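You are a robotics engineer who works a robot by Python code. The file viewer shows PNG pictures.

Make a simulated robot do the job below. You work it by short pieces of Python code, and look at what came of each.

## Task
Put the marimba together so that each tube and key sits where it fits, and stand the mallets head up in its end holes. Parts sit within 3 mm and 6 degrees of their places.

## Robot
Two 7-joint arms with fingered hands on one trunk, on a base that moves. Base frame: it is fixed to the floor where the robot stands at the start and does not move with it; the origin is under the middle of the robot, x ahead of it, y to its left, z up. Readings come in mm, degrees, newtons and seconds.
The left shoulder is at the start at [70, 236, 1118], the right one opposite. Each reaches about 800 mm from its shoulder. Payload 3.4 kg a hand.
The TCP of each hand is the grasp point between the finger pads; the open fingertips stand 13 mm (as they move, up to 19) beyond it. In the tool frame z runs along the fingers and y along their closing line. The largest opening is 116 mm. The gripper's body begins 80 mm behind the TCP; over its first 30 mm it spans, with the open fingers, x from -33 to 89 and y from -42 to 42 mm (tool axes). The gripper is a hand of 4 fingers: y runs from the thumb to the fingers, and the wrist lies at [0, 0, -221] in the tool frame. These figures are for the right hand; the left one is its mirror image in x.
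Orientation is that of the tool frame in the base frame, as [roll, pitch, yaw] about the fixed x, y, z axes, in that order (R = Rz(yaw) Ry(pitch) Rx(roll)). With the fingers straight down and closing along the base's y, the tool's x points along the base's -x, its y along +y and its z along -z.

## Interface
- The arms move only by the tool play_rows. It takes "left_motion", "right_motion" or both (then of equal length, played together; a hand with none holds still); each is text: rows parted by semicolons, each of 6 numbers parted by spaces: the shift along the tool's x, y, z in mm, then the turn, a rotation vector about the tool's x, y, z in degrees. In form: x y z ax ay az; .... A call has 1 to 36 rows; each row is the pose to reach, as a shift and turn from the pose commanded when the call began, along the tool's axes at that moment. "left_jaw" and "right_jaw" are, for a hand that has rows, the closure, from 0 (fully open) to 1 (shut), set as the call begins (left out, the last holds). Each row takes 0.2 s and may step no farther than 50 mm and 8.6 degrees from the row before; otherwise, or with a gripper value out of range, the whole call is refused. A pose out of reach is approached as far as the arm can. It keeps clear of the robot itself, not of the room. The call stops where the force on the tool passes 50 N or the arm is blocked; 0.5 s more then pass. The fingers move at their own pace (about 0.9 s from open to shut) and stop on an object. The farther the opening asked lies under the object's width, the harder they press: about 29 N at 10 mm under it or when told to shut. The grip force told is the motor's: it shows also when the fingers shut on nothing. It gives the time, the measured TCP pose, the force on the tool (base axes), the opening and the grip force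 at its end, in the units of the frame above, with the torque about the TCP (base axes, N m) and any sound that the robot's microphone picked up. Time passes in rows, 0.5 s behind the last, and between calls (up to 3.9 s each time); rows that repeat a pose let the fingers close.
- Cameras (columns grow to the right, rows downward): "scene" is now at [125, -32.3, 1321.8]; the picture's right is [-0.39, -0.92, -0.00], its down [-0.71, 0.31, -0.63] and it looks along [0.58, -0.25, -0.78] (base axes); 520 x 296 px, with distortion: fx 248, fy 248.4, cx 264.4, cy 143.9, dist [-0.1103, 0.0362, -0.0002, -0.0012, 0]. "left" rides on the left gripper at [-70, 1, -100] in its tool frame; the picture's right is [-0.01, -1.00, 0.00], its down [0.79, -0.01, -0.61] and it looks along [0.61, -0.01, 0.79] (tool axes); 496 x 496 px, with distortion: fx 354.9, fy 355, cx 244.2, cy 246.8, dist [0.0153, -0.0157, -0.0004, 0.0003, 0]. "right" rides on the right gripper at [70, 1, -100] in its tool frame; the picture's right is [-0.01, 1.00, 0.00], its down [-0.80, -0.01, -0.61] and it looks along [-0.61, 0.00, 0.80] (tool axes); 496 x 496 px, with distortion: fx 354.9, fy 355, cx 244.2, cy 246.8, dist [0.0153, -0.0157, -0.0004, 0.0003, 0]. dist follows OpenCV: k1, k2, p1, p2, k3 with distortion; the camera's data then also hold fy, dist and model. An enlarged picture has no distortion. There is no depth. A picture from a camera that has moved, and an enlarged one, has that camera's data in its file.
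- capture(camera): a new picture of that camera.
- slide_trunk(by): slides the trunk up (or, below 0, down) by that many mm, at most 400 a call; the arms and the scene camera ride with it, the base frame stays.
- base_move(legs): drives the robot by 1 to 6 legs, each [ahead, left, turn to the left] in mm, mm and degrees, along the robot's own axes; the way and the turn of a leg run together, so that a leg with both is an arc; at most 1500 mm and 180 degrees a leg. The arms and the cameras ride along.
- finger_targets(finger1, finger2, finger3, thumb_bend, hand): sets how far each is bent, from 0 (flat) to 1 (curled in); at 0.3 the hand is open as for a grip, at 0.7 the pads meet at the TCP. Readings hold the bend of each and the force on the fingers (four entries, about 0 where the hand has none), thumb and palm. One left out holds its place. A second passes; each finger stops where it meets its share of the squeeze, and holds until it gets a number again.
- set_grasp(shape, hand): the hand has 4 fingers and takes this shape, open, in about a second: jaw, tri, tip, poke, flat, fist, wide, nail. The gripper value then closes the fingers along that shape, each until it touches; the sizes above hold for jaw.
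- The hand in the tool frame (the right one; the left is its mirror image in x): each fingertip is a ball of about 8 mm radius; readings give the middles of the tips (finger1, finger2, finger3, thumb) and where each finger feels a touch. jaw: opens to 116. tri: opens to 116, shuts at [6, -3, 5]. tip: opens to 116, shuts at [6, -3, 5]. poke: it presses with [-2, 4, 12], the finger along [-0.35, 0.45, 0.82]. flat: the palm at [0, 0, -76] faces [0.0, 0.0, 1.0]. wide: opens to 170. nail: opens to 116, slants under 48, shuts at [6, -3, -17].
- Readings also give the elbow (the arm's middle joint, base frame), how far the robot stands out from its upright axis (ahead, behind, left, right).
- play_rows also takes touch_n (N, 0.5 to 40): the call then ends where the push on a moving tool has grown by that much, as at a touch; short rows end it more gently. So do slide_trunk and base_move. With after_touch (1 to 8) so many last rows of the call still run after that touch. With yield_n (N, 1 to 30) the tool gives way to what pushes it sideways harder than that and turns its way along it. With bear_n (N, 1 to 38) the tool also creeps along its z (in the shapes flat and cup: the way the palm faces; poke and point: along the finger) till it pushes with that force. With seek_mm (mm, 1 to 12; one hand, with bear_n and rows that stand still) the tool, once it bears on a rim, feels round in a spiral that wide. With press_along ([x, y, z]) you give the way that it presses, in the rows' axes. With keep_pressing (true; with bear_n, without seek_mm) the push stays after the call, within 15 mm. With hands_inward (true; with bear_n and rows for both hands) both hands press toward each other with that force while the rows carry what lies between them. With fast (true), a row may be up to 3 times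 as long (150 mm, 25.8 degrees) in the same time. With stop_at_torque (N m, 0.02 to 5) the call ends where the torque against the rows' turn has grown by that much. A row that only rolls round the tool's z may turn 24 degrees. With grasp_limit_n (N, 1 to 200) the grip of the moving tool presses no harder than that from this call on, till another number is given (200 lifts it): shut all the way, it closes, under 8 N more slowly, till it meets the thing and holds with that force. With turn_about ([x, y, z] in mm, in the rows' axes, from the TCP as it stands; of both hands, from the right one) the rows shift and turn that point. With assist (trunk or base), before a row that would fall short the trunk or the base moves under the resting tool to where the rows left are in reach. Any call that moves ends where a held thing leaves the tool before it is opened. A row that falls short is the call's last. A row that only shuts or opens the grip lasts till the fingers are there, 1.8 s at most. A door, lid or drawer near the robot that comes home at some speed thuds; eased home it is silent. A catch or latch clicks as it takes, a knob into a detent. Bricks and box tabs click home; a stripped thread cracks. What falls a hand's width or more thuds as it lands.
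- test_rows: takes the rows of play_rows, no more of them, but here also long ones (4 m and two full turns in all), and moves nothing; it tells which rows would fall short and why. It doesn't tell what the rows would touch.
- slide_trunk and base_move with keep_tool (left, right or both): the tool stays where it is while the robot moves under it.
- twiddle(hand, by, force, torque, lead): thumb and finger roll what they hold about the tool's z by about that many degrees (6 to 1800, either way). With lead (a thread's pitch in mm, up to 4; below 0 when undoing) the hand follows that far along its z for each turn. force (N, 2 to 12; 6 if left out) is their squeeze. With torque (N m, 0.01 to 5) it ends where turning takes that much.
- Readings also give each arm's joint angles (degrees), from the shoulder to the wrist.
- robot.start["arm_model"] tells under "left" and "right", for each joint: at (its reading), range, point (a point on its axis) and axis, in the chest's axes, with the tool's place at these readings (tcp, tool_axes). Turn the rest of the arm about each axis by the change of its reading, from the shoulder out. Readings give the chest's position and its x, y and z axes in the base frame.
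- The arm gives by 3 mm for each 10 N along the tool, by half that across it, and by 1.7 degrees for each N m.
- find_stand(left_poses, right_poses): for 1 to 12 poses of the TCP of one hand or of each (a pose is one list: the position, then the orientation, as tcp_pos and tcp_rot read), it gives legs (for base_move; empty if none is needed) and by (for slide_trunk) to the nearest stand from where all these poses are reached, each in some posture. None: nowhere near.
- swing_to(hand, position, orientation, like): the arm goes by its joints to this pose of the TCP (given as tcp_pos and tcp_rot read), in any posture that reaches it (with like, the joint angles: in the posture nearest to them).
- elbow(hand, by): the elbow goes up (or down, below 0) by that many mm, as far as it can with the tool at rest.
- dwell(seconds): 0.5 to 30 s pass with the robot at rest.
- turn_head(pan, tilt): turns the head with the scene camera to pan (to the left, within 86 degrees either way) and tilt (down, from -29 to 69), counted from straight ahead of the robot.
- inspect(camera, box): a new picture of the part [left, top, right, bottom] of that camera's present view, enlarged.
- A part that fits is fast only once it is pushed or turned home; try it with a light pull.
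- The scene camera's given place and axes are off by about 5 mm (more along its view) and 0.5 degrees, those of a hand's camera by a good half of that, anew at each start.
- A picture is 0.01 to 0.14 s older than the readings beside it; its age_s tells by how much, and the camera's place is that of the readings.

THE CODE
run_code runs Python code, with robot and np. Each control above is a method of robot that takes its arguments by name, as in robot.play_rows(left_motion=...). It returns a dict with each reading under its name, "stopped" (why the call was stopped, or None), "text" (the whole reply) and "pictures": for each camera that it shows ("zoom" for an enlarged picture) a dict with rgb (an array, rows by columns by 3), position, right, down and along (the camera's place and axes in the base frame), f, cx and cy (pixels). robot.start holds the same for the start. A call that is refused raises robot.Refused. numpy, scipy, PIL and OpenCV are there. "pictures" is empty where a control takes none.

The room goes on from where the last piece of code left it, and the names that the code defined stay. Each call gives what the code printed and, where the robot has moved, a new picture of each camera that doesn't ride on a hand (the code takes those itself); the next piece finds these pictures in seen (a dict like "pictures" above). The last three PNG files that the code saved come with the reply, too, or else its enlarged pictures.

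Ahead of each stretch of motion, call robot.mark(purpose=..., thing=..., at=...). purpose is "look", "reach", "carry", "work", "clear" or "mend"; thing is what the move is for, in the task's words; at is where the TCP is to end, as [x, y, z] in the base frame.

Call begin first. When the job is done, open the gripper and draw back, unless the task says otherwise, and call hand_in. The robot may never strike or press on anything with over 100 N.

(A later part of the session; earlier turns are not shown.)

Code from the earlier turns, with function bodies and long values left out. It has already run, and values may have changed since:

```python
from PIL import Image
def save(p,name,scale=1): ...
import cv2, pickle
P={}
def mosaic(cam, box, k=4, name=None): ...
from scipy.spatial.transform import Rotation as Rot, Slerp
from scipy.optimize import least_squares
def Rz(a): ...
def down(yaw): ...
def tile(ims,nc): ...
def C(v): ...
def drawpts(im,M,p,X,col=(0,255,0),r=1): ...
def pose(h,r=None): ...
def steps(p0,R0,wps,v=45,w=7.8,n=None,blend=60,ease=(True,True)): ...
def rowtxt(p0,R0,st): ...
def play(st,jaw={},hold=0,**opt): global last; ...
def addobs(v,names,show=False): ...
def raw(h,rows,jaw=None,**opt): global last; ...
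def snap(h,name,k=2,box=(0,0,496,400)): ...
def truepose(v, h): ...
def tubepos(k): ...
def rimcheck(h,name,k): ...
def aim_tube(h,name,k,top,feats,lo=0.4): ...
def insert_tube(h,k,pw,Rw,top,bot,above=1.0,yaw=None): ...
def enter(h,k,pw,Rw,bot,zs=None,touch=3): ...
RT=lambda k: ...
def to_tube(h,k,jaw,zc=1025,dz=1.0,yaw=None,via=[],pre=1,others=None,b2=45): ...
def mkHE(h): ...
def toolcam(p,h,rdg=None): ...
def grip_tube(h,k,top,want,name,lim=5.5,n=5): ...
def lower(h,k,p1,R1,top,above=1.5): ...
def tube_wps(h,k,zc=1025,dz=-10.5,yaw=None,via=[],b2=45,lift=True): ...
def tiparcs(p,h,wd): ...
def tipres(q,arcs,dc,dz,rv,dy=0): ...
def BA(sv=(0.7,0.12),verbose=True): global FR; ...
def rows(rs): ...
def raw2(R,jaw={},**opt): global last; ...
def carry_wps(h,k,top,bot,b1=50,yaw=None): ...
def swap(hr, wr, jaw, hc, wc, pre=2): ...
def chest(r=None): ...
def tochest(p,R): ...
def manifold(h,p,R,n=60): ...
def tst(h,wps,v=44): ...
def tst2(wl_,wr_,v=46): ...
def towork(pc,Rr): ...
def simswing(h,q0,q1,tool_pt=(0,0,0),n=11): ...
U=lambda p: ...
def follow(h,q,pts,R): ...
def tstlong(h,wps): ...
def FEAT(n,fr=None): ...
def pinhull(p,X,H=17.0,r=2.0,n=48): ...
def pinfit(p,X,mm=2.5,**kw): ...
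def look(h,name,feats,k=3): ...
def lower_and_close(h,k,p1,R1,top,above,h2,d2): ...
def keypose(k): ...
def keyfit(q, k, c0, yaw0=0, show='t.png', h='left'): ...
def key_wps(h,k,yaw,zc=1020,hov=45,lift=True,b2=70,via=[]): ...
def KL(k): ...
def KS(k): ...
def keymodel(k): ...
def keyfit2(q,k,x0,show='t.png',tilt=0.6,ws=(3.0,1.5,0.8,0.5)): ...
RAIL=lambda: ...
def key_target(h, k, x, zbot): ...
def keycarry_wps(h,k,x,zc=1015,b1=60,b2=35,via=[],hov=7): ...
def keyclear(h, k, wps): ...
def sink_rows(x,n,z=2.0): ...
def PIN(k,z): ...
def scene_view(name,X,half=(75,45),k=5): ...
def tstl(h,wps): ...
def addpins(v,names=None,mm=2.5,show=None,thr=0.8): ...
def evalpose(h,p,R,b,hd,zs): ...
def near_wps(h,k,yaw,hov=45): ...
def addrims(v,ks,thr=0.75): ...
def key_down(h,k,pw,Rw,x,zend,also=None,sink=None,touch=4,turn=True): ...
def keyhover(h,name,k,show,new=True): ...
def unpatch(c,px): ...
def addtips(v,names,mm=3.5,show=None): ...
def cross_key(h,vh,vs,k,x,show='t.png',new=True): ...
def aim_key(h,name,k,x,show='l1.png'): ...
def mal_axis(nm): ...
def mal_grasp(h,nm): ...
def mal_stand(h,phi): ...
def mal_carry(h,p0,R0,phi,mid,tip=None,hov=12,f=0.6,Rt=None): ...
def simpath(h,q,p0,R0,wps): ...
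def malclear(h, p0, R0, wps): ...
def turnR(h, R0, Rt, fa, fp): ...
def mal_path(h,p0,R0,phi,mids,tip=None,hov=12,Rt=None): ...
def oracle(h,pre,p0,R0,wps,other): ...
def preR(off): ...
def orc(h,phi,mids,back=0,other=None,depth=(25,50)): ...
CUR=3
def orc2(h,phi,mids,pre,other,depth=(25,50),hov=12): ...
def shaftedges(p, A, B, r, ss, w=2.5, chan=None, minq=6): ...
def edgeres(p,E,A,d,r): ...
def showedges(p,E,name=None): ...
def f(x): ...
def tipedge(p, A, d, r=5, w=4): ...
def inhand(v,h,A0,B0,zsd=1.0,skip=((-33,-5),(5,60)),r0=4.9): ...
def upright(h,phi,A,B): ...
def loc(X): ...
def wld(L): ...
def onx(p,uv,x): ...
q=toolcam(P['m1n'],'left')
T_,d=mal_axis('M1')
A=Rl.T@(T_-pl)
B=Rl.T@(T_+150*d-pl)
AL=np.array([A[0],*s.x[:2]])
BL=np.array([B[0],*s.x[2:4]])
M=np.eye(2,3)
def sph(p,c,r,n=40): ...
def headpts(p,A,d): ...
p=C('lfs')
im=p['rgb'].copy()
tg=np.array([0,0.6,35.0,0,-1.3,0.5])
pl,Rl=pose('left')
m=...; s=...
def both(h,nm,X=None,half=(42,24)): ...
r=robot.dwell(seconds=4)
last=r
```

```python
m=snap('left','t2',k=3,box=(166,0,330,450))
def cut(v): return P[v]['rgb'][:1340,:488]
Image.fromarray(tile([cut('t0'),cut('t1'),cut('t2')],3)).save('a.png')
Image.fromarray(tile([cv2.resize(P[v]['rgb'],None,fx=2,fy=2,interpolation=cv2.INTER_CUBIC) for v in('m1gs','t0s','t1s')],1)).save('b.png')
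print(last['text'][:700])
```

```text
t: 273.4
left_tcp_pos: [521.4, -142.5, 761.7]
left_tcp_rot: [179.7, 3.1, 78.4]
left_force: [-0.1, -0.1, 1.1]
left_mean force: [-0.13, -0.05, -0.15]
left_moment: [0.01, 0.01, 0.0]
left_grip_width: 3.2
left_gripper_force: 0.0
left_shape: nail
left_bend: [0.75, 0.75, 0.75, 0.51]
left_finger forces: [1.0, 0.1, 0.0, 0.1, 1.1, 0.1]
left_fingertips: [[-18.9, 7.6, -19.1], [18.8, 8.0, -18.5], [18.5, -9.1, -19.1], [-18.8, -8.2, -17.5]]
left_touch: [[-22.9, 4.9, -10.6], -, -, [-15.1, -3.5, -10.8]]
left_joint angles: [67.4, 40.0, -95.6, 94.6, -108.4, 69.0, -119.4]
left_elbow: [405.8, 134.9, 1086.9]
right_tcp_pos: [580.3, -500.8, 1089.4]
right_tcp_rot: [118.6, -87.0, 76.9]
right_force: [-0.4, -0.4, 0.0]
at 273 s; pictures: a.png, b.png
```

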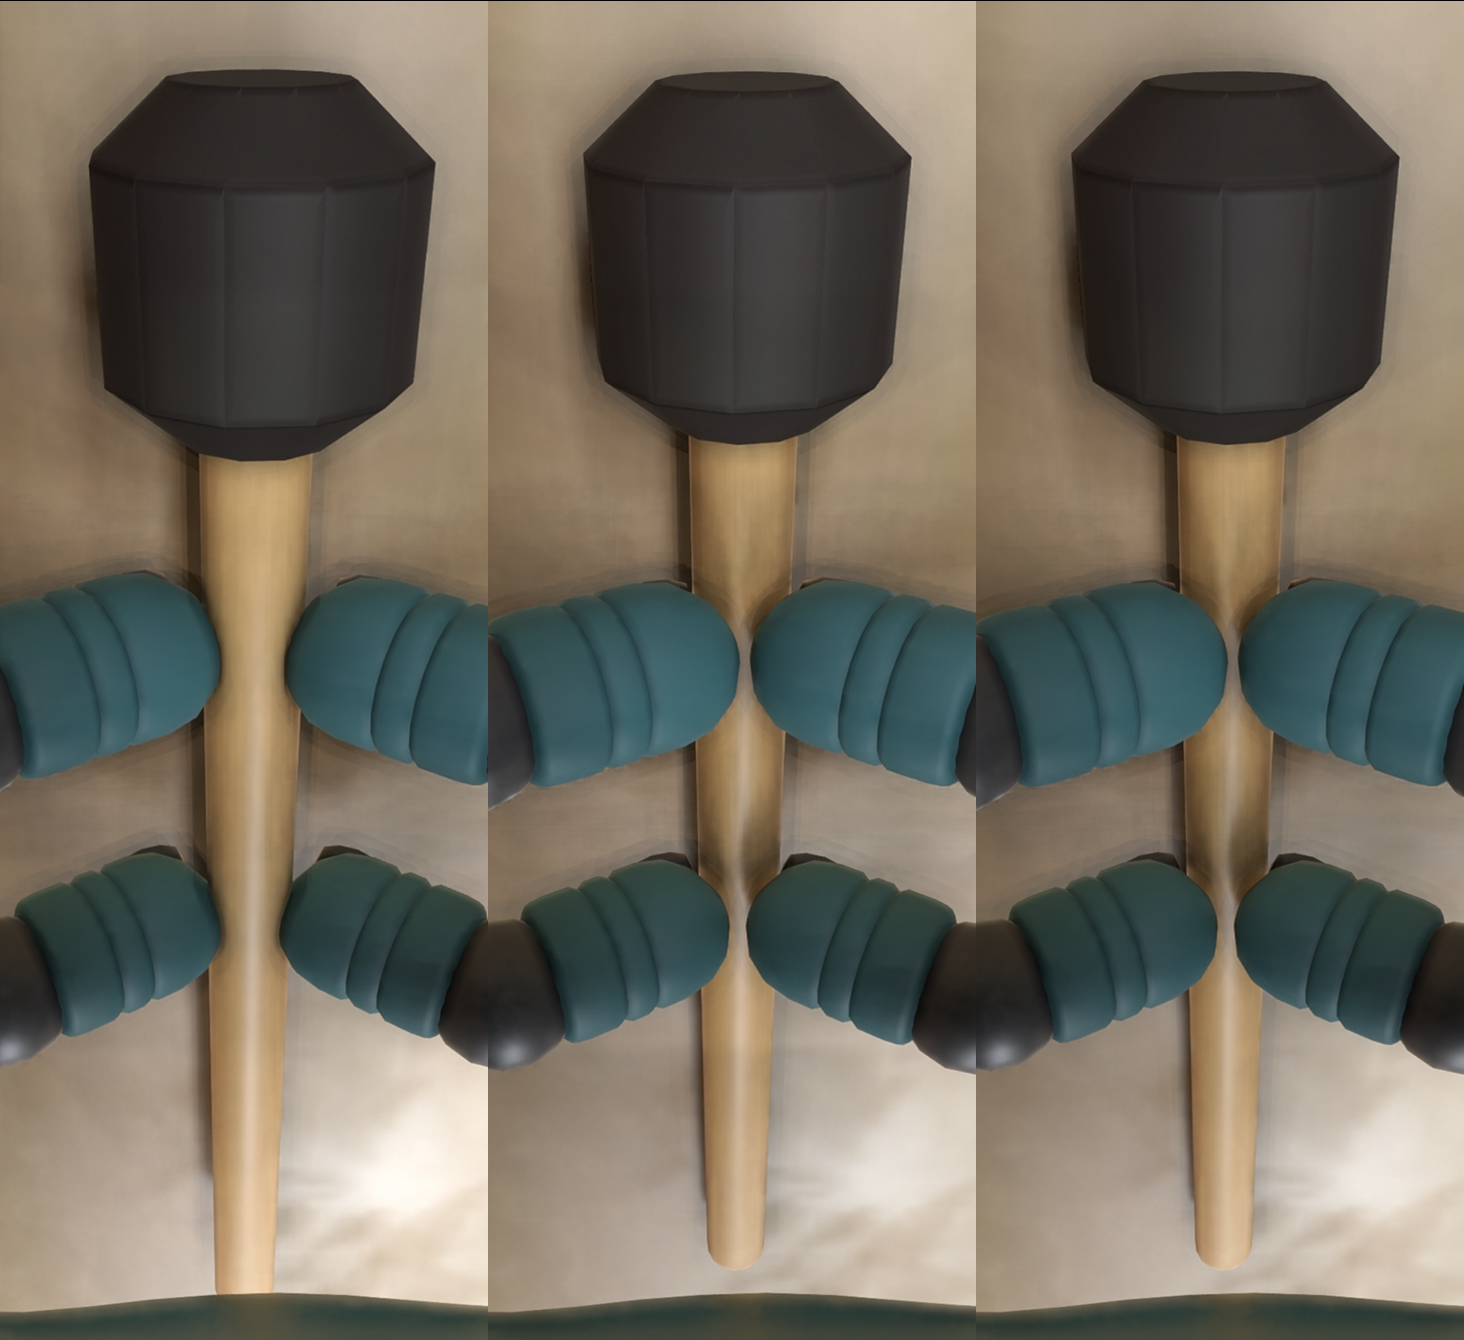

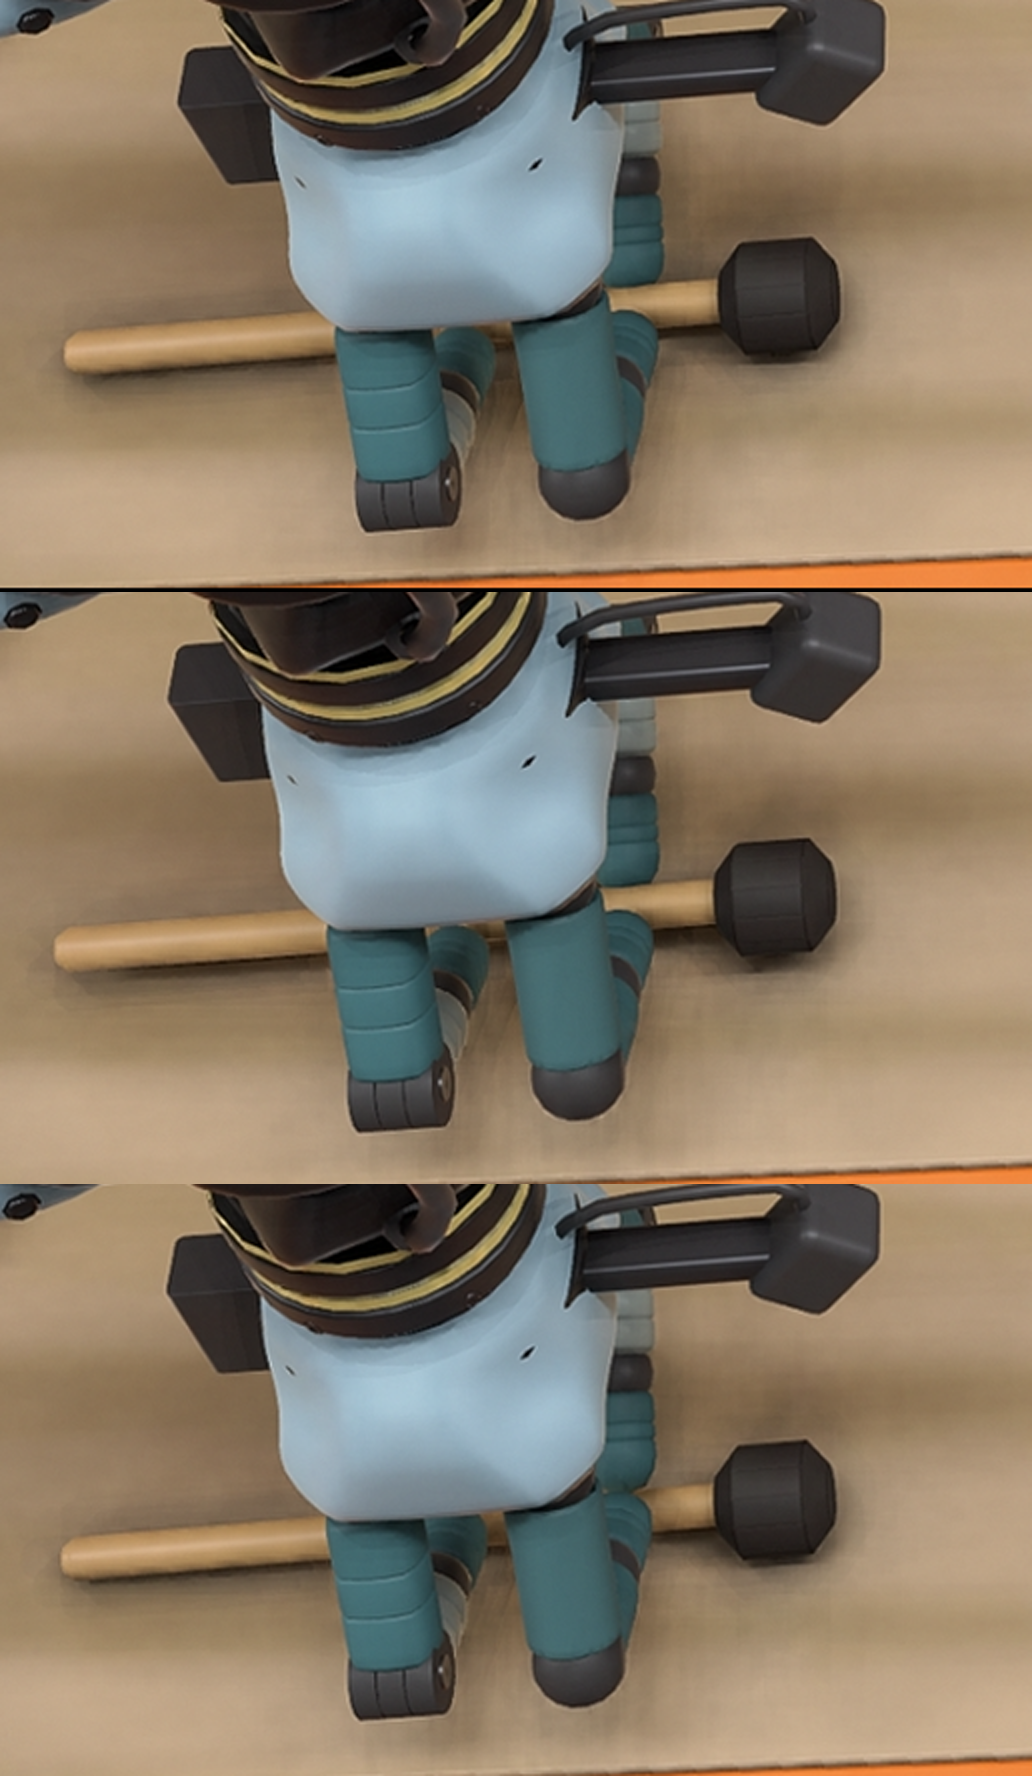

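```python
q=toolcam(P['t2'],'left');pl,Rl=pose('left')
A0=Rl.T@(T_-pl);B0=Rl.T@(T_+150*d-pl);A0[1]=B0[1]=0
AL,BL,im=inhand('t2','left',A0,B0)
dd=(BL-AL)/np.linalg.norm(BL-AL);print('head centre',AL+163*dd)
M=np.eye(2,3);drawpts(im,M,q,headpts(q,AL,dd),(255,0,0));Image.fromarray(im).save('a.png')
hc=AL+163.5*dd
robot.mark(purpose='mend',thing='mallet',at=[float(x) for x in pl+Rl@[hc[0]+19,hc[1],hc[2]+17]])
tg=np.array([hc[0]+19,hc[1],0])
r=raw('left',[tg*f_ for f_ in (0,0.15,0.5,0.85,1)],jaw=1-32/116)
print(r['left_fingertips'],r.get('left_touch'))
m=snap('left','m1k',k=2,box=(0,0,496,496));save(m,'b.png')
s=scene_view('m1ks',pose('left')[0]+[0,15,20],half=(42,24),k=6);save(s,'c.png',2)
```

```text
t2 A [110.   -1.9 -11. ] B [-40.    0.2 -11.8] r 4.91 res 0.23 tip outline 3.2
head centre [-53.    0.4 -11.9]
left t=275.2 pos [514.8, -175.0, 763.5] rot [179.8, 2.9, 78.5] F [0.4, -0.4, -0.2] w 32.3 gf 0.1 ff [0.0, 0.0, 0.0, 0.0, 0.0, 0.1] stop None
[[-19.0, 23.9, -16.7], [19.3, 24.3, -16.7], [19.0, -23.4, -17.2], [-19.5, -25.3, -18.1]] None
at 275 s; pictures: scene, a.png, b.png, c.png
```

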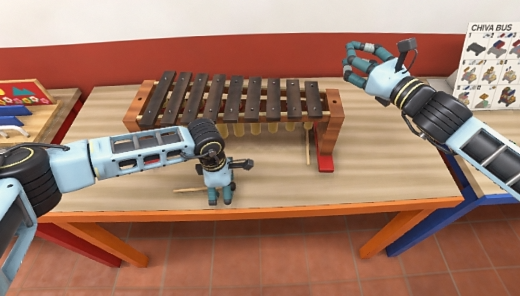

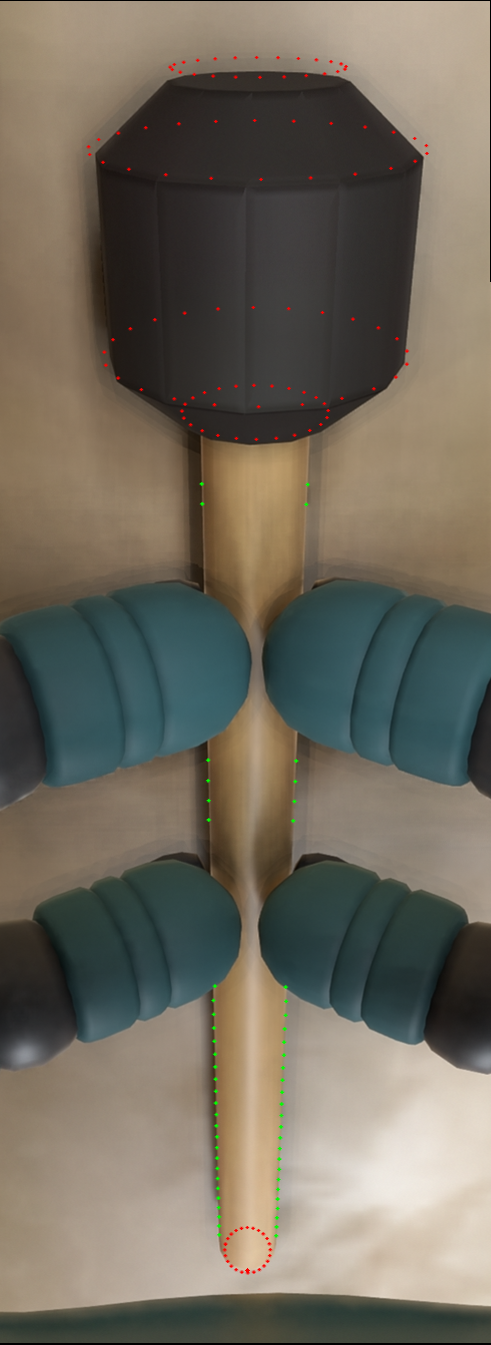

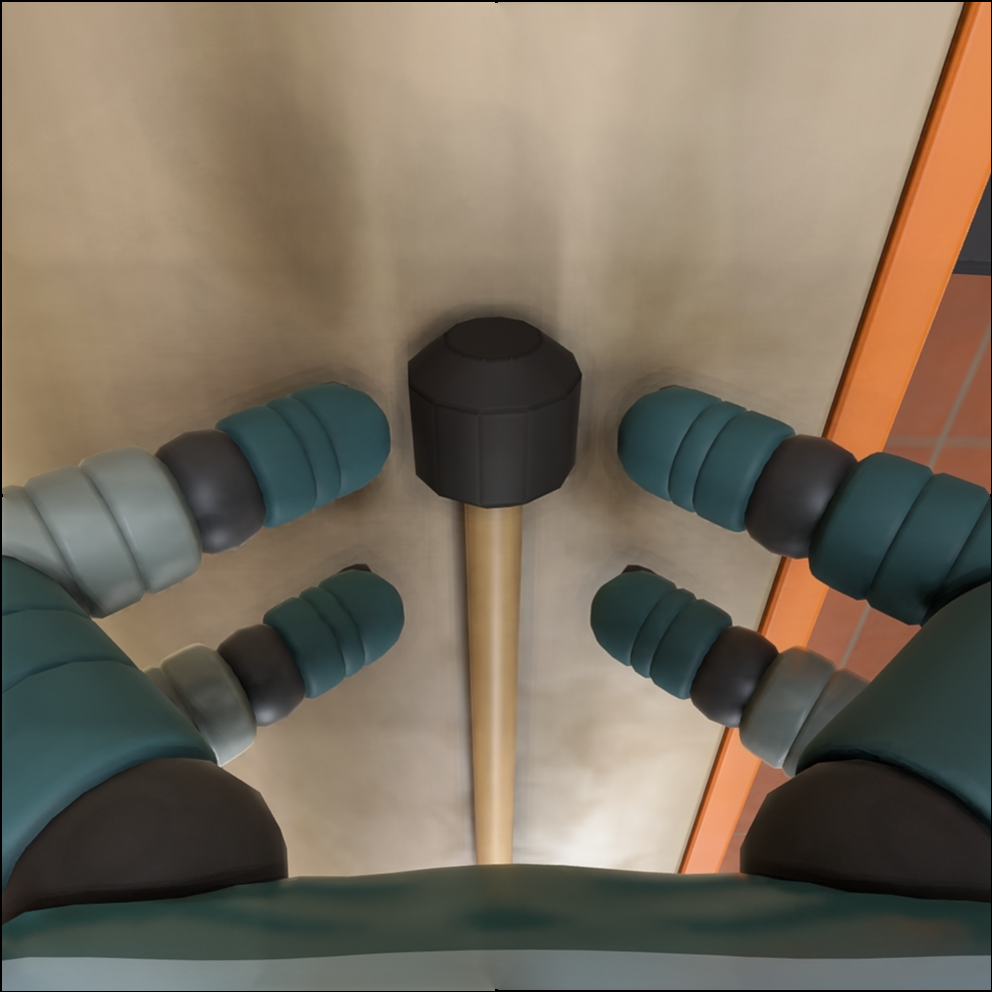

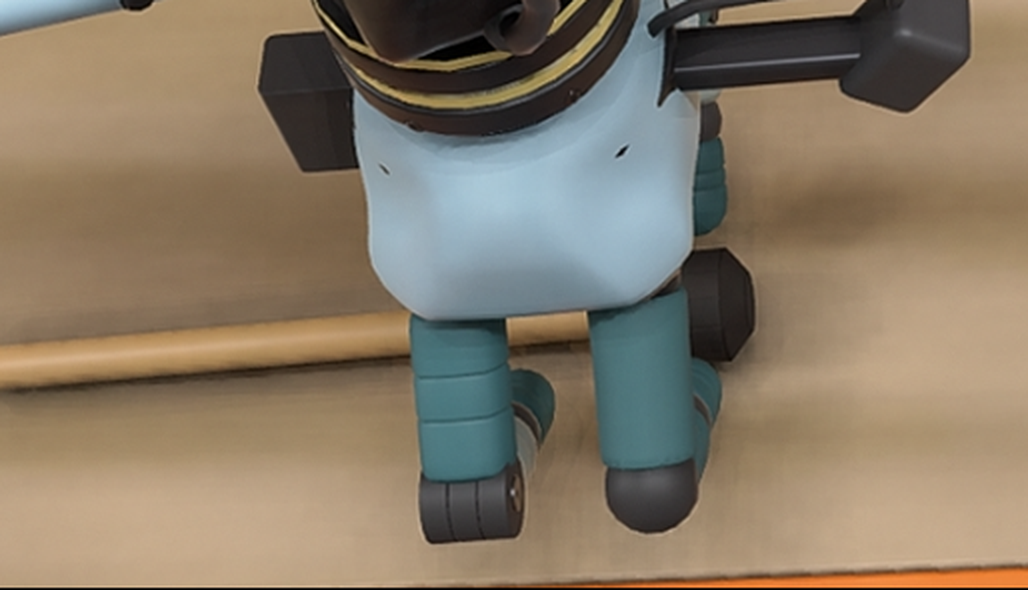

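```python
r=raw('left',[(-0.3,0.4,4),(-0.5,0.7,6.8)])
r=raw('left',[(0,0,0)]*2,jaw=1-17/116,grasp_limit_n=8)
def both(h,nm,X=None,half=(46,24),box=(166,130,330,450)):
    m=snap(h,nm,k=3,box=box);s=scene_view(nm+'s',XS if X is None else X,half=half,k=6)
    print(nm,last['t'],last[h+'_tcp_pos'],last[h+'_fingertips'],last.get(h+'_touch'),last[h+'_finger forces'][:5],last[h+'_grip_width'])
XS=np.array([526,-115,775.])
both('left','u0')
if max(last['left_finger forces'])>2:
    robot.mark(purpose='carry',thing='mallet',at=[float(x) for x in FEAT('eL')+[0,0,160]])
    r=raw('left',[(0,0,-7)]);both('left','u1')
    r=robot.dwell(seconds=3);last=r;both('left','u2')
    Image.fromarray(tile([P[v]['rgb'] for v in('u0','u1','u2')],3)).save('a.png')
    Image.fromarray(tile([cv2.resize(P[v]['rgb'],None,fx=1.7,fy=1.7,interpolation=cv2.INTER_CUBIC) for v in('u0s','u1s','u2s')],1)).save('b.png')
```

```text
left t=276.0 pos [514.0, -177.7, 756.4] rot [179.7, 3.2, 78.4] F [0.7, 0.1, 0.0] w 32.3 gf 0.0 ff [0.0, 0.0, 0.0, 0.0, 0.0, 0.0] stop None
left t=277.3 pos [513.9, -177.6, 756.3] rot [179.8, 3.1, 78.4] F [0.6, 0.0, 0.3] w 20.1 gf 8.0 ff [7.4, 0.1, 0.1, 0.0, 7.3, 0.1] stop None
u0 277.3 [513.9, -177.6, 756.3] [[-19.2, 19.0, -18.4], [18.7, 12.2, -20.9], [18.8, -11.3, -21.8], [-18.9, -17.7, -17.7]] [[-18.7, 12.2, -18.1], None, None, [-19.0, -12.8, -18.5]] [7.4, 0.1, 0.1, 0.0, 7.3] 20.1
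left t=278.1 pos [514.7, -176.9, 763.5] rot [179.8, 3.1, 78.4] F [-0.1, 0.0, -0.4] w 20.1 gf 8.0 ff [7.3, 0.0, 0.1, 0.1, 7.4, 0.0] stop None
u1 278.1 [514.7, -176.9, 763.5] [[-19.2, 19.0, -18.4], [18.7, 12.2, -20.9], [18.8, -11.3, -21.8], [-18.9, -17.7, -17.7]] [[-18.5, 13.2, -18.5], None, None, [-19.3, -12.1, -18.2]] [7.3, 0.0, 0.1, 0.1, 7.4] 20.1
u2 281.1 [514.6, -177.2, 763.7] [[-19.2, 19.0, -18.4], [18.7, 12.2, -20.9], [18.8, -11.3, -21.8], [-18.9, -17.7, -17.7]] [[-18.8, 12.5, -17.6], None, None, [-19.1, -12.9, -17.7]] [7.4, 0.1, 0.0, 0.0, 7.5] 20.1
at 281 s; pictures: scene, a.png, b.png
```

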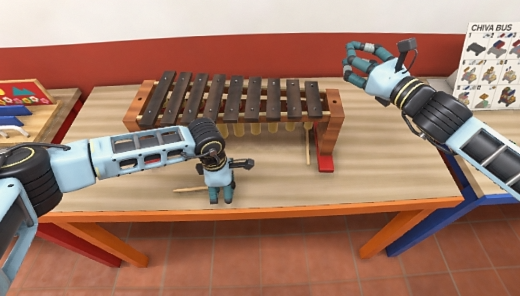

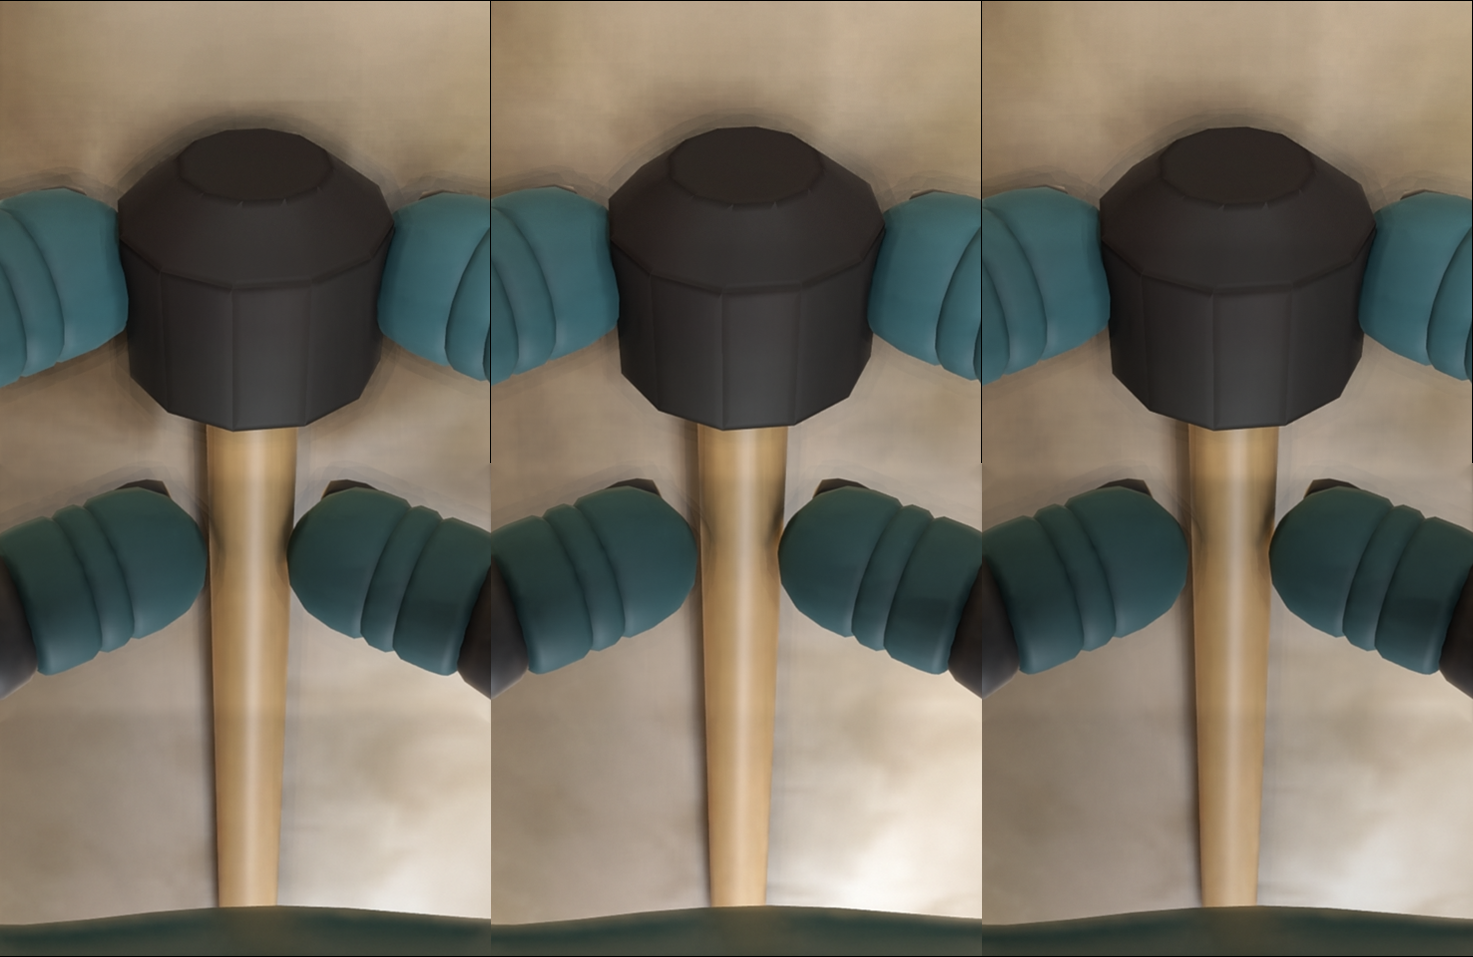

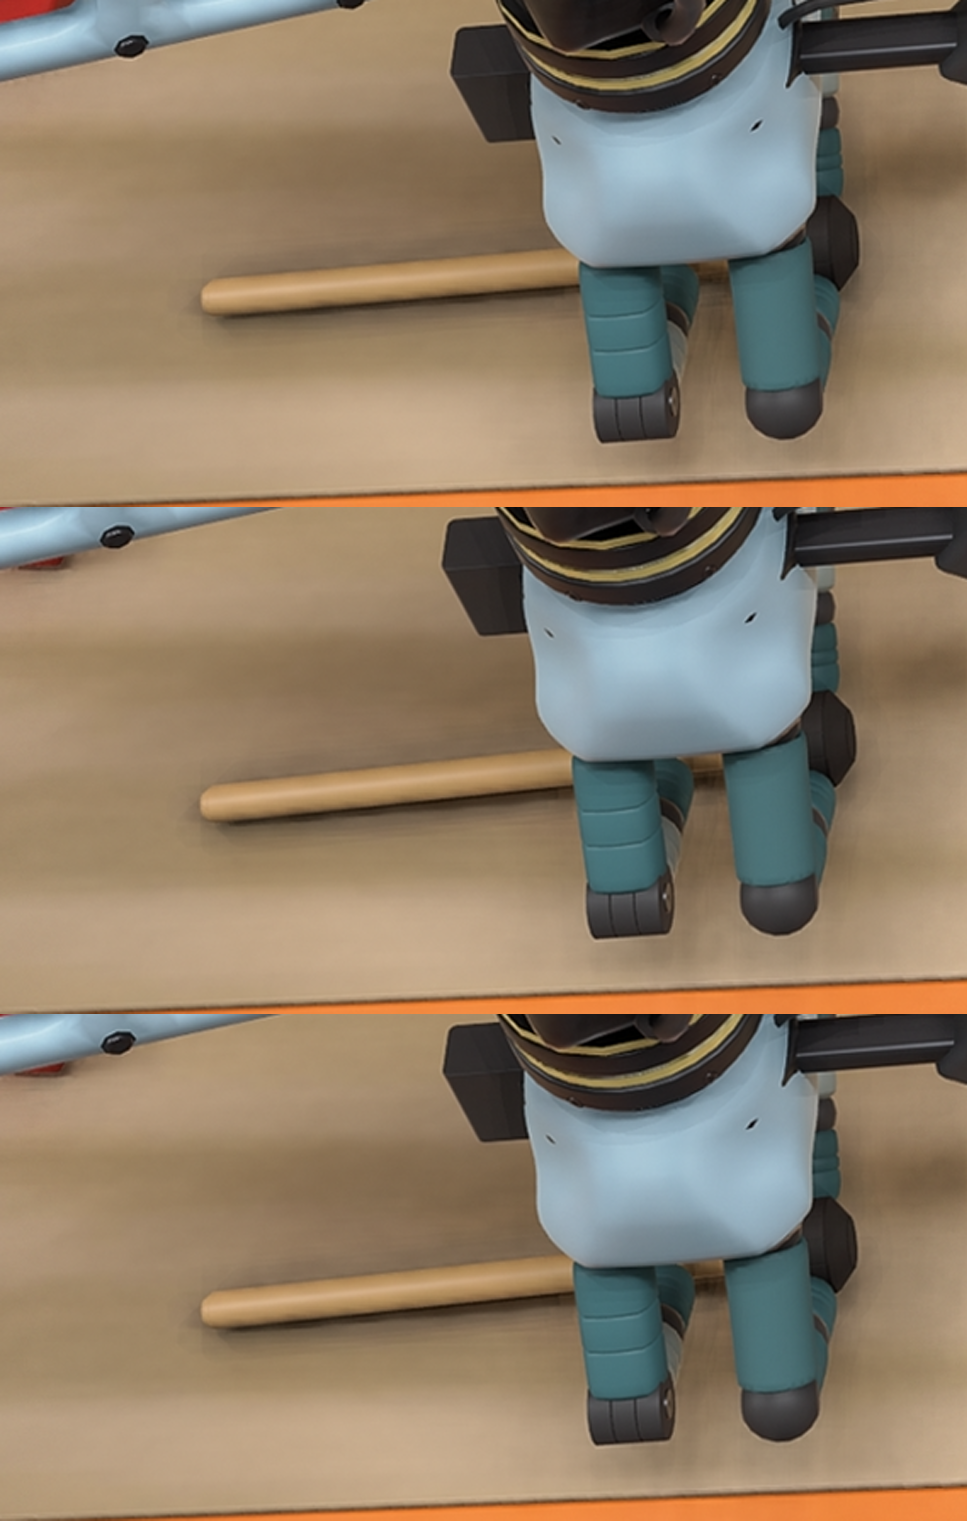

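```python
def shift(a,b,box):
    pa,pb=P[a],P[b];x0,y0,x1,y1=box
    A_=cv2.cvtColor(pa['rgb'],cv2.COLOR_RGB2GRAY).astype(np.float32);B_=cv2.cvtColor(pb['rgb'],cv2.COLOR_RGB2GRAY).astype(np.float32)
    Wm=np.array([[1,0,x0],[0,1,y0]],np.float32)
    cc,Wm=cv2.findTransformECC(A_[y0:y1,x0:x1].copy(),B_,Wm,cv2.MOTION_TRANSLATION,(3,100,1e-6),None,3)
    return (Wm[:,2]-[x0,y0]-[pb['cx']-pa['cx'],pb['cy']-pa['cy']]).round(2),round(cc,3)
for a,b in(('u0','u1'),('u1','u2')):
    print(a,b,'head top',shift(a,b,(170,110,340,170)),'facets',shift(a,b,(150,260,350,320)),'head low',shift(a,b,(190,400,320,450)),'fingerL',shift(a,b,(10,170,100,380)),'fingerR',shift(a,b,(410,170,480,380)))
pl,Rl=pose('left');pin=np.array([-19,0,-18.]);hcw=pl+Rl@pin;T1,d1=mal_axis('M1');print(hcw,T1,np.linalg.norm(hcw-T1),loc(hcw),loc(T1))
Rd=down(78.4)
for yaw in (78.4,):
    tgt=FEAT('eL')+[0,0,163+14]-down(yaw)@pin;print(tgt)
    print(tstl('left',[(pl+[0,60,110],Rd),(np.array([535,-20,960.]),Rd),(np.array([560,0,1130.]),down(yaw)),(tgt+[0,0,10],down(yaw)),(tgt,down(yaw)),(tgt-[0,0,60],down(yaw))]))
```

```text
u0 u1 head top (array([-0.7, -0.9]), 0.983) facets (array([-1.1,  3.5]), 0.993) head low (array([-1.3, -0.9]), 0.978) fingerL (array([-0.6, -8.1]), 0.734) fingerR (array([-0.4, -0.5]), 0.9)
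u1 u2 head top (array([-0., -0.]), 1.0) facets (array([-0. ,  0.1]), 0.999) head low (array([-0., -0.]), 1.0) fingerL (array([0. , 0.1]), 0.996) fingerR (array([-0. ,  0.1]), 0.997)
[ 510.9 -194.8  782.7] [542.  -34.  766.6] 164.5449688719863 [-158.     9.4  782.7] [-174.   172.4  766.6]
[ 737.1   17.2 1108. ]
left hand would fall short: row 4, 5, 6 (row 4: joint 7 at its end (1 is at the shoulder); short by 24.0 mm and 0.0 degrees; another posture of the arm reaches the last pose; with assist the robot looks for a place from which the rows are in reach)
at 281 s; pictures: scene
```

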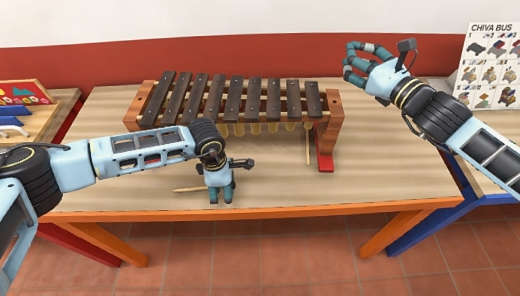

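```python
def Rp(yaw,pitch): return Rot.from_euler('xyz',[180,pitch,yaw],degrees=True).as_matrix()
def hangpath(yaw,pitch,hov=22):
    L=[((-178,40,845),78.4,3,40),((-204,120,902),80,0.3*pitch,45),((-207,168,950),82,0.5*pitch,30),((-200,185,1110),78+0.55*(yaw-78),0.85*pitch,70)]
    w=[(wld(p_)-Rp(y_,t_)@pin,Rp(y_,t_),b_) for p_,y_,t_,b_ in L];Rt=Rp(yaw,pitch);e=FEAT('eL')+[0,0,163+hov]-Rt@pin
    return w+[(e+[0,0,22],Rt,20),(e,Rt)]
for yaw in (100,120,140,160):
    for pitch in (0,20,35,50):
        w=hangpath(yaw,pitch);s=steps(pl,Rl,w,v=40);n=len(s);s=s+[(s[-1][0]-[0,0,z],s[-1][1]) for z in (35,70,20)]
        print(yaw,pitch,n,robot.test_rows(left_motion=rowtxt(pl,Rl,s))['text'].split('\n')[0][:140])
```

```text
100 0 18 left hand would fall short: row 17, 18 (row 17: the arm is stretched; short by 8.0 mm and 0.0 degrees; another posture of the arm reaches th
100 20 17 every row is in reach
100 35 17 every row is in reach
100 50 17 every row is in reach
120 0 18 every row is in reach
120 20 18 every row is in reach
120 35 18 every row is in reach
120 50 18 every row is in reach
140 0 18 every row is in reach
140 20 18 every row is in reach
140 35 18 every row is in reach
140 50 18 every row is in reach
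160 0 20 every row is in reach
160 20 20 every row is in reach
160 35 20 every row is in reach
160 50 20 every row is in reach
at 281 s; pictures: scene
```

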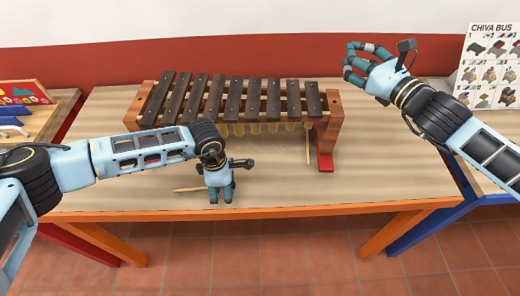

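```python
pl,Rl=pose('left');w=hangpath(130,3);s=steps(pl,Rl,w,v=33);print(len(s))
t=robot.test_rows(left_motion=rowtxt(pl,Rl,s+[(s[-1][0]-[0,0,z],s[-1][1]) for z in (35,70,20)]))['text'].split('\n')[0];print(t)
for p_,R_ in s: print(loc(p_+R_@pin),end=' ')
if t.startswith('every'):
    robot.mark(purpose='carry',thing='mallet',at=[float(x) for x in s[-1][0]])
    r=play({'left':s})
    print(r['left_fingertips'],r.get('left_touch'),r['left_finger forces'],r['left_joint angles'])
    m=snap('left','v1',k=3,box=(120,0,376,400));save(m,'a.png')
    s_=scene_view('v1s',FEAT('eL')+[0,0,95],half=(45,50),k=6);save(s_,'b.png',1.5)
```

```text
21
every row is in reach
[-161.9   15.5  795. ] [-169.    26.3  817. ] [-177.8   43.3  842.3] [-186.2   65.4  863. ] [-194.3   90.2  880.7] [-201.2  114.6  899.3] [-205.   138.2  920.4] [-206.5  159.1  944.4] [-206.2  169.9  972.8] [-204.5  173.4 1003.8] [-203.1  176.7 1035.6] [-198.9  181.  1067. ] [-185.   188.5 1095.4] [-160.9  198.6 1115.3] [-131.6  209.7 1125.7] [-101.4  220.7 1132.6] [ -71.3  231.7 1139.5] [ -41.3  242.8 1146.4] [ -11.3  253.9 1153.3] [  -0.   258.1 1143.5] [  -0.   258.1 1134. ] left t=286.6 n=21 pos [ 722.5   11.9 1114.8] rot [180.0, 2.9, 129.9] err [ 0.9 -0.5 -0.2] 0.1deg F [0.1, -1.2, 0.1] w 20.4 gf 7.9 stop None
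  >> ["left joints allow a turn about the tool's z of: [50.0, -290.0]"]
[[-18.6, 17.6, -18.3], [18.7, 12.2, -20.9], [18.8, -11.3, -21.8], [-19.0, -19.7, -18.6]] [[-19.3, 13.1, -17.7], None, None, [-19.2, -13.3, -18.1]] [7.2, 0.0, 0.0, 0.0, 7.1, 0.0] [102.8, 32.0, -79.0, 38.6, -95.7, 106.7, -119.2]
at 287 s; pictures: scene, a.png, b.png
```

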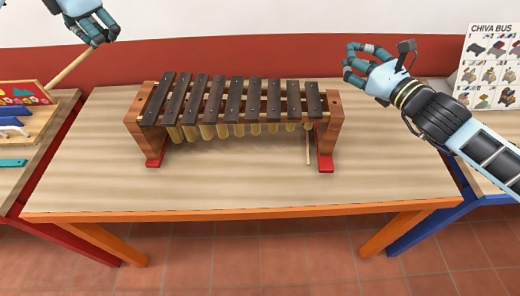

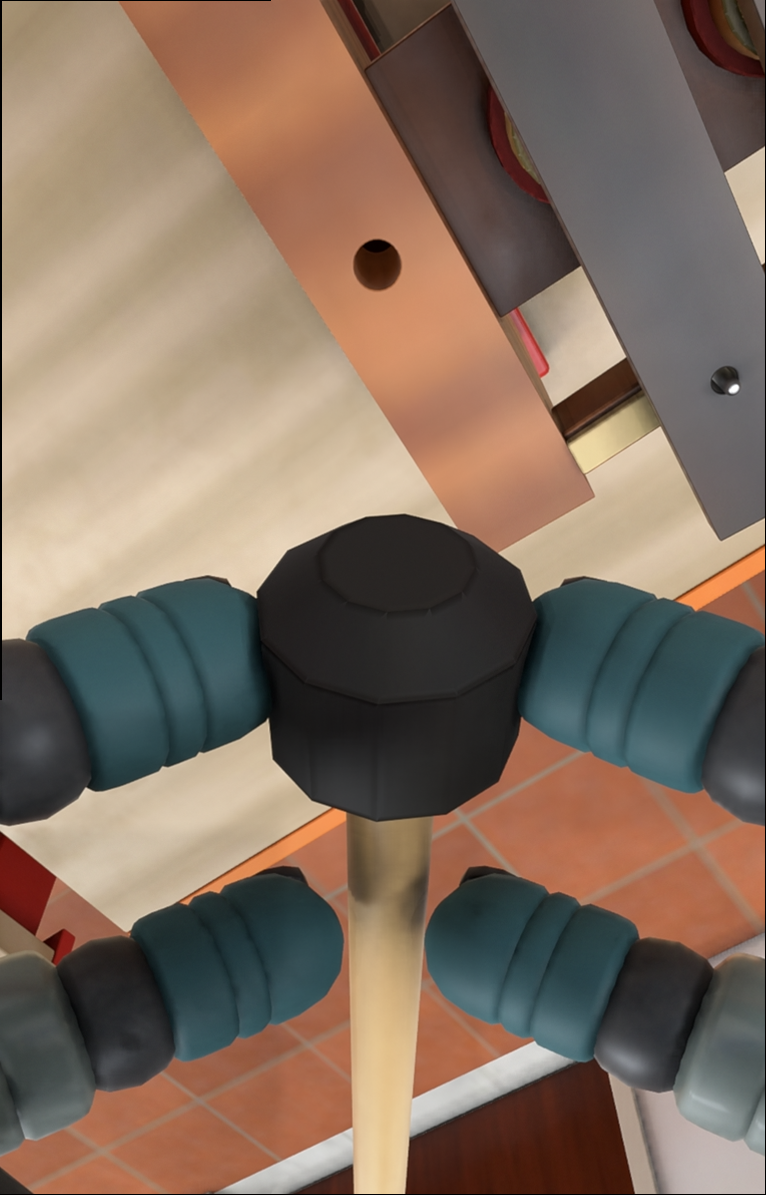

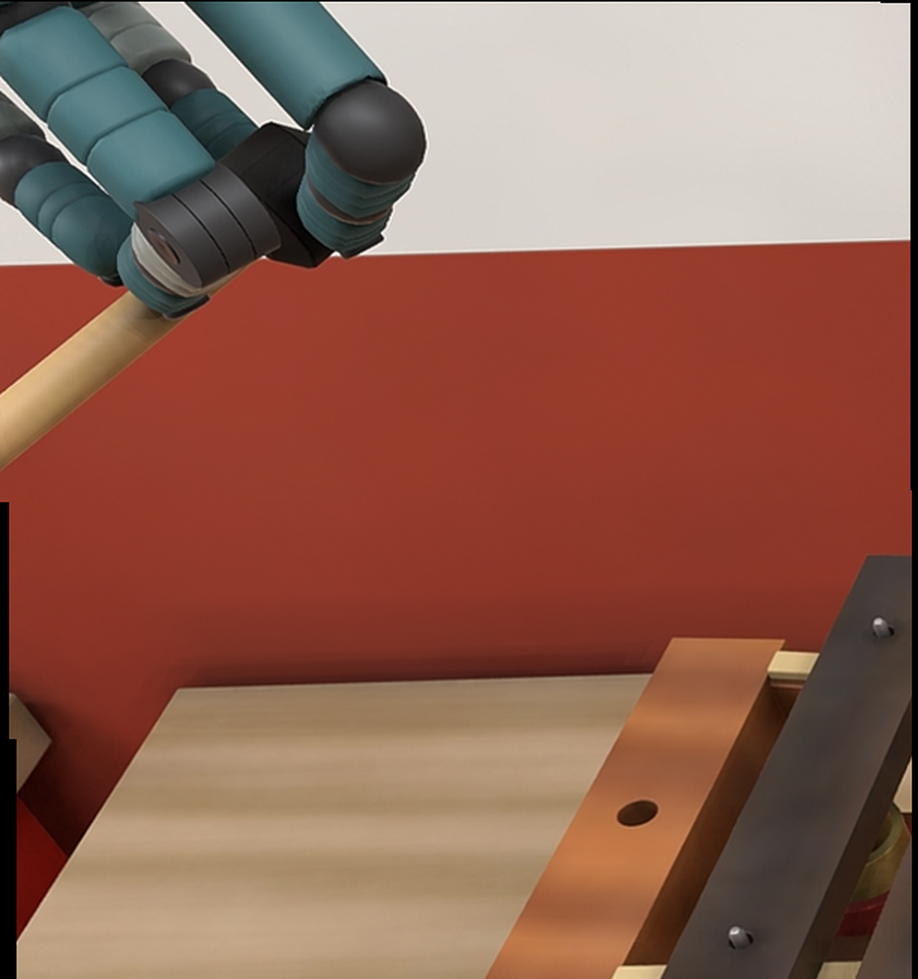

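```python
addobs('v1',['eL']);addtips('v1',['q1'])
b=robot.capture(camera='scene')['pictures']['scene']
s_=mosaic('scene',[35,15,190,125],6,'v1t');s_['stand']=CUR
addobs('v1t',['eL']);addtips('v1t',['q1','p1','q2','p2']);BA(verbose=False)
m=snap('left','v1',k=3,box=(120,0,376,460))
pw,Rw,q=truepose('v1','left');print(pw,pose('left')[0])
p=C('v1t')
def fitmal(views,A,B,prior=None,ws=(5,2,1.2),r0=4.9,show=None):
    # views: (picture, list of s); A tip, B shaft's top; returns the refined line
    A=A.copy();B=B.copy()
    for w in ws:
        d=(B-A)/np.linalg.norm(B-A);e1=np.cross(d,[0.3,0.2,1] if abs(d[2])<0.8 else [1,0,0]);e1/=np.linalg.norm(e1);e2=np.cross(d,e1)
        Es=[shaftedges(p_,A,B,r0,ss,w=min(w,4.8),chan=ch,minq=1.5) for p_,ss,ch in views]
        def f(x):
            A_=A+x[0]*e1+x[1]*e2;B_=B+x[2]*e1+x[3]*e2;dd=(B_-A_)/np.linalg.norm(B_-A_)
            o=[edgeres(v[0],E,A_,dd,x[4+i])/0.15 for i,(v,E) in enumerate(zip(views,Es))]+[x[:4]/10,(x[4:]-r0)/0.3]
            return np.concatenate(o)
        s=least_squares(f,np.r_[np.zeros(4),[r0]*len(views)],loss='cauchy');x=s.x
        A=A+x[0]*e1+x[1]*e2;B=B+x[2]*e1+x[3]*e2
    print('edges',[len(E) for E in Es],'r',x[4:].round(2),'res',np.median(abs(s.fun)).round(2))
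    if show is not None:
        for v,E in zip(views,Es): show.append(showedges(v[0],E))
    return A,B
im=p['rgb'].copy();M=np.eye(2,3)
for a in (0,10,20,30,40): drawpts(im,M,p,pw+Rw@(pin+163*np.array([np.cos(np.radians(a)),0,np.sin(np.radians(a))])),(0,255,0),2)
Image.fromarray(im).save('a.png')
```

```text
v1 eL d [-0.6  0.1  0. ] r 5.73 q 1.00 
v1 q1[0.5 0.6]
v1t eL d [-0.3 -0.   0. ] r 5.60 q 1.00 
v1t q1[0.1 0.4] p1[0.1 0.5] q2[0.1 0.3] p2[-0.1  0.5]
[ 721.1   12.2 1115.2] [ 722.5   11.9 1114.8]
at 287 s; pictures: a.png
```

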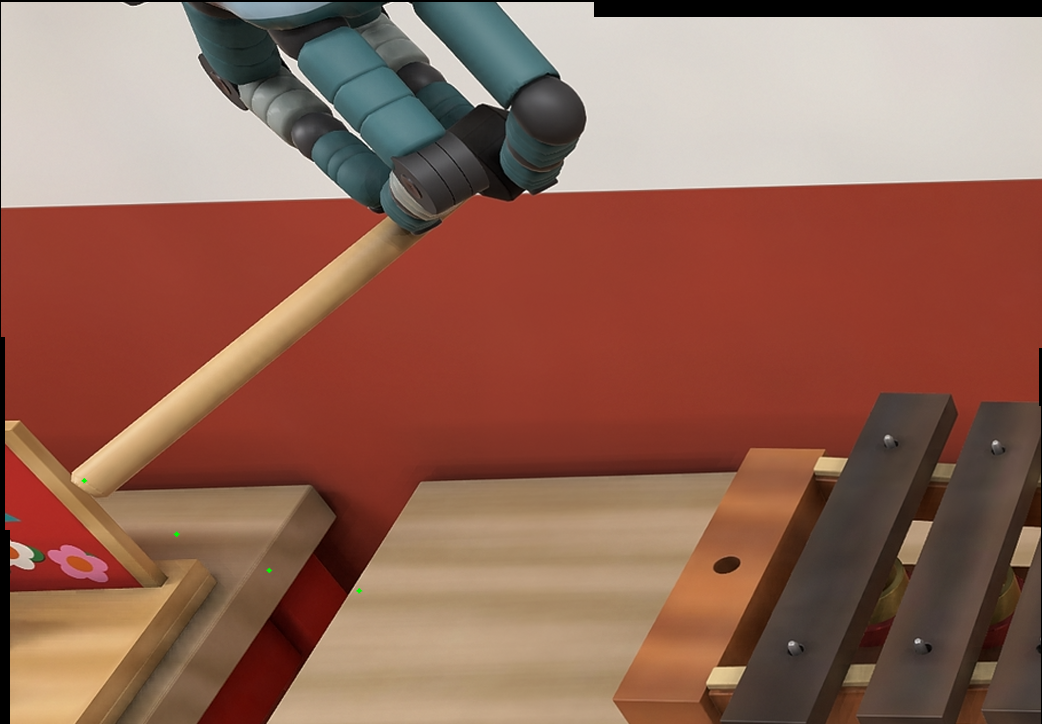

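```python
a=np.radians(10);dt=np.array([np.cos(a),0,np.sin(a)])
A=pw+Rw@(pin+163*dt);B=pw+Rw@(pin+13*dt);sh=[]
A,B=fitmal([(C('v1t'),np.arange(5,112,4),None),(C('v1'),np.r_[np.arange(10,100,4),128,131,134],None)],A,B,ws=(3,1.5),show=sh)
Image.fromarray(tile([sh[0],cv2.resize(sh[1],None,fx=0.53,fy=0.53,interpolation=cv2.INTER_AREA)],2)).save('a.png')
AL=Rw.T@(A-pw);BL=Rw.T@(B-pw);dd=(BL-AL)/150;print(AL,BL,'head',AL+163*dd)
pl,Rl=pose('left')
for phi in (-50,-40,-30,-60):
    Rt=upright('left',phi,AL,BL);e=FEAT('eL')+[0,0,13]-Rt@AL
    hc=AL+163*dd;sl_=Slerp([0,1],Rot.from_matrix([Rl,Rt]));h0=pl+Rl@hc;h1=e+Rt@hc
    w=[(h0+(h1-h0)*f_**2-sl_(f_).as_matrix()@hc,sl_(f_).as_matrix(),3) for f_ in (0.33,0.66)]+[(e,Rt)]
    s=steps(pl,Rl,w,v=40,w=7);n=len(s)
    s2=s+[(e-[0,0,z],Rt) for z in (30,65)]+[(e-[0,0,65]-Rt[:,2]*70,Rt)]
    print(phi,n,robot.test_rows(left_motion=rowtxt(pl,Rl,s2))['text'].split('\n')[0][:160])
```

```text
edges [54, 52] r [5. 5.] res 0.03
[141.3  -1.4  11.4] [ -6.3  -0.4 -15. ] head [-19.1  -0.3 -17.3]
-50 13 every row is in reach
-40 13 every row is in reach
-30 14 every row is in reach
-60 13 every row is in reach
at 287 s; pictures: scene
```

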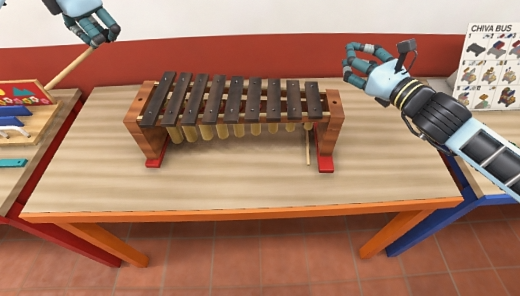

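```python
Rt=upright('left',-50,AL,BL);e=FEAT('eL')+[0,0,13]-Rt@AL
hc=AL+163*dd;sl_=Slerp([0,1],Rot.from_matrix([Rl,Rt]));h0=pl+Rl@hc;h1=e+Rt@hc
w=[(h0+(h1-h0)*f_**2-sl_(f_).as_matrix()@hc,sl_(f_).as_matrix(),3) for f_ in (0.33,0.66)]+[(e,Rt)]
robot.mark(purpose='carry',thing='mallet',at=[float(x) for x in e-[0,0,45]])
r=play({'left':steps(pl,Rl,w,v=40,w=7)})
print(r['left_fingertips'],r.get('left_touch'),r['left_finger forces'],r['left_joint angles'],r['left_elbow'])
m=snap('left','v2',k=4,box=(150,130,346,460))
s_=mosaic('scene',[75,15,200,125],6,'v2s');s_['stand']=CUR
save(m,'a.png',0.8);save(s_,'b.png')
```

```text
left t=290.4 n=13 pos [ 742.5  -11.8 1103.3] rot [178.5, 79.8, 128.4] err [ 0.3 -0.2  0.7] 0.1deg F [-0.1, 0.0, 0.2] w 19.9 gf 8.0 stop None
  >> ["left joints allow a turn about the tool's z of: [30.0, -360.0]"]
[[-18.6, 17.6, -18.3], [18.7, 12.2, -20.9], [18.8, -11.3, -21.8], [-19.0, -18.3, -18.5]] [[-19.2, 12.3, -18.4], None, None, [-19.7, -13.2, -17.9]] [6.2, 0.0, 0.1, 0.0, 6.2, 0.1] [56.2, 75.1, -55.2, 90.5, -36.1, 26.2, -154.2] [316.2, 266.4, 1134.6]
at 290 s; pictures: scene, a.png, b.png
```

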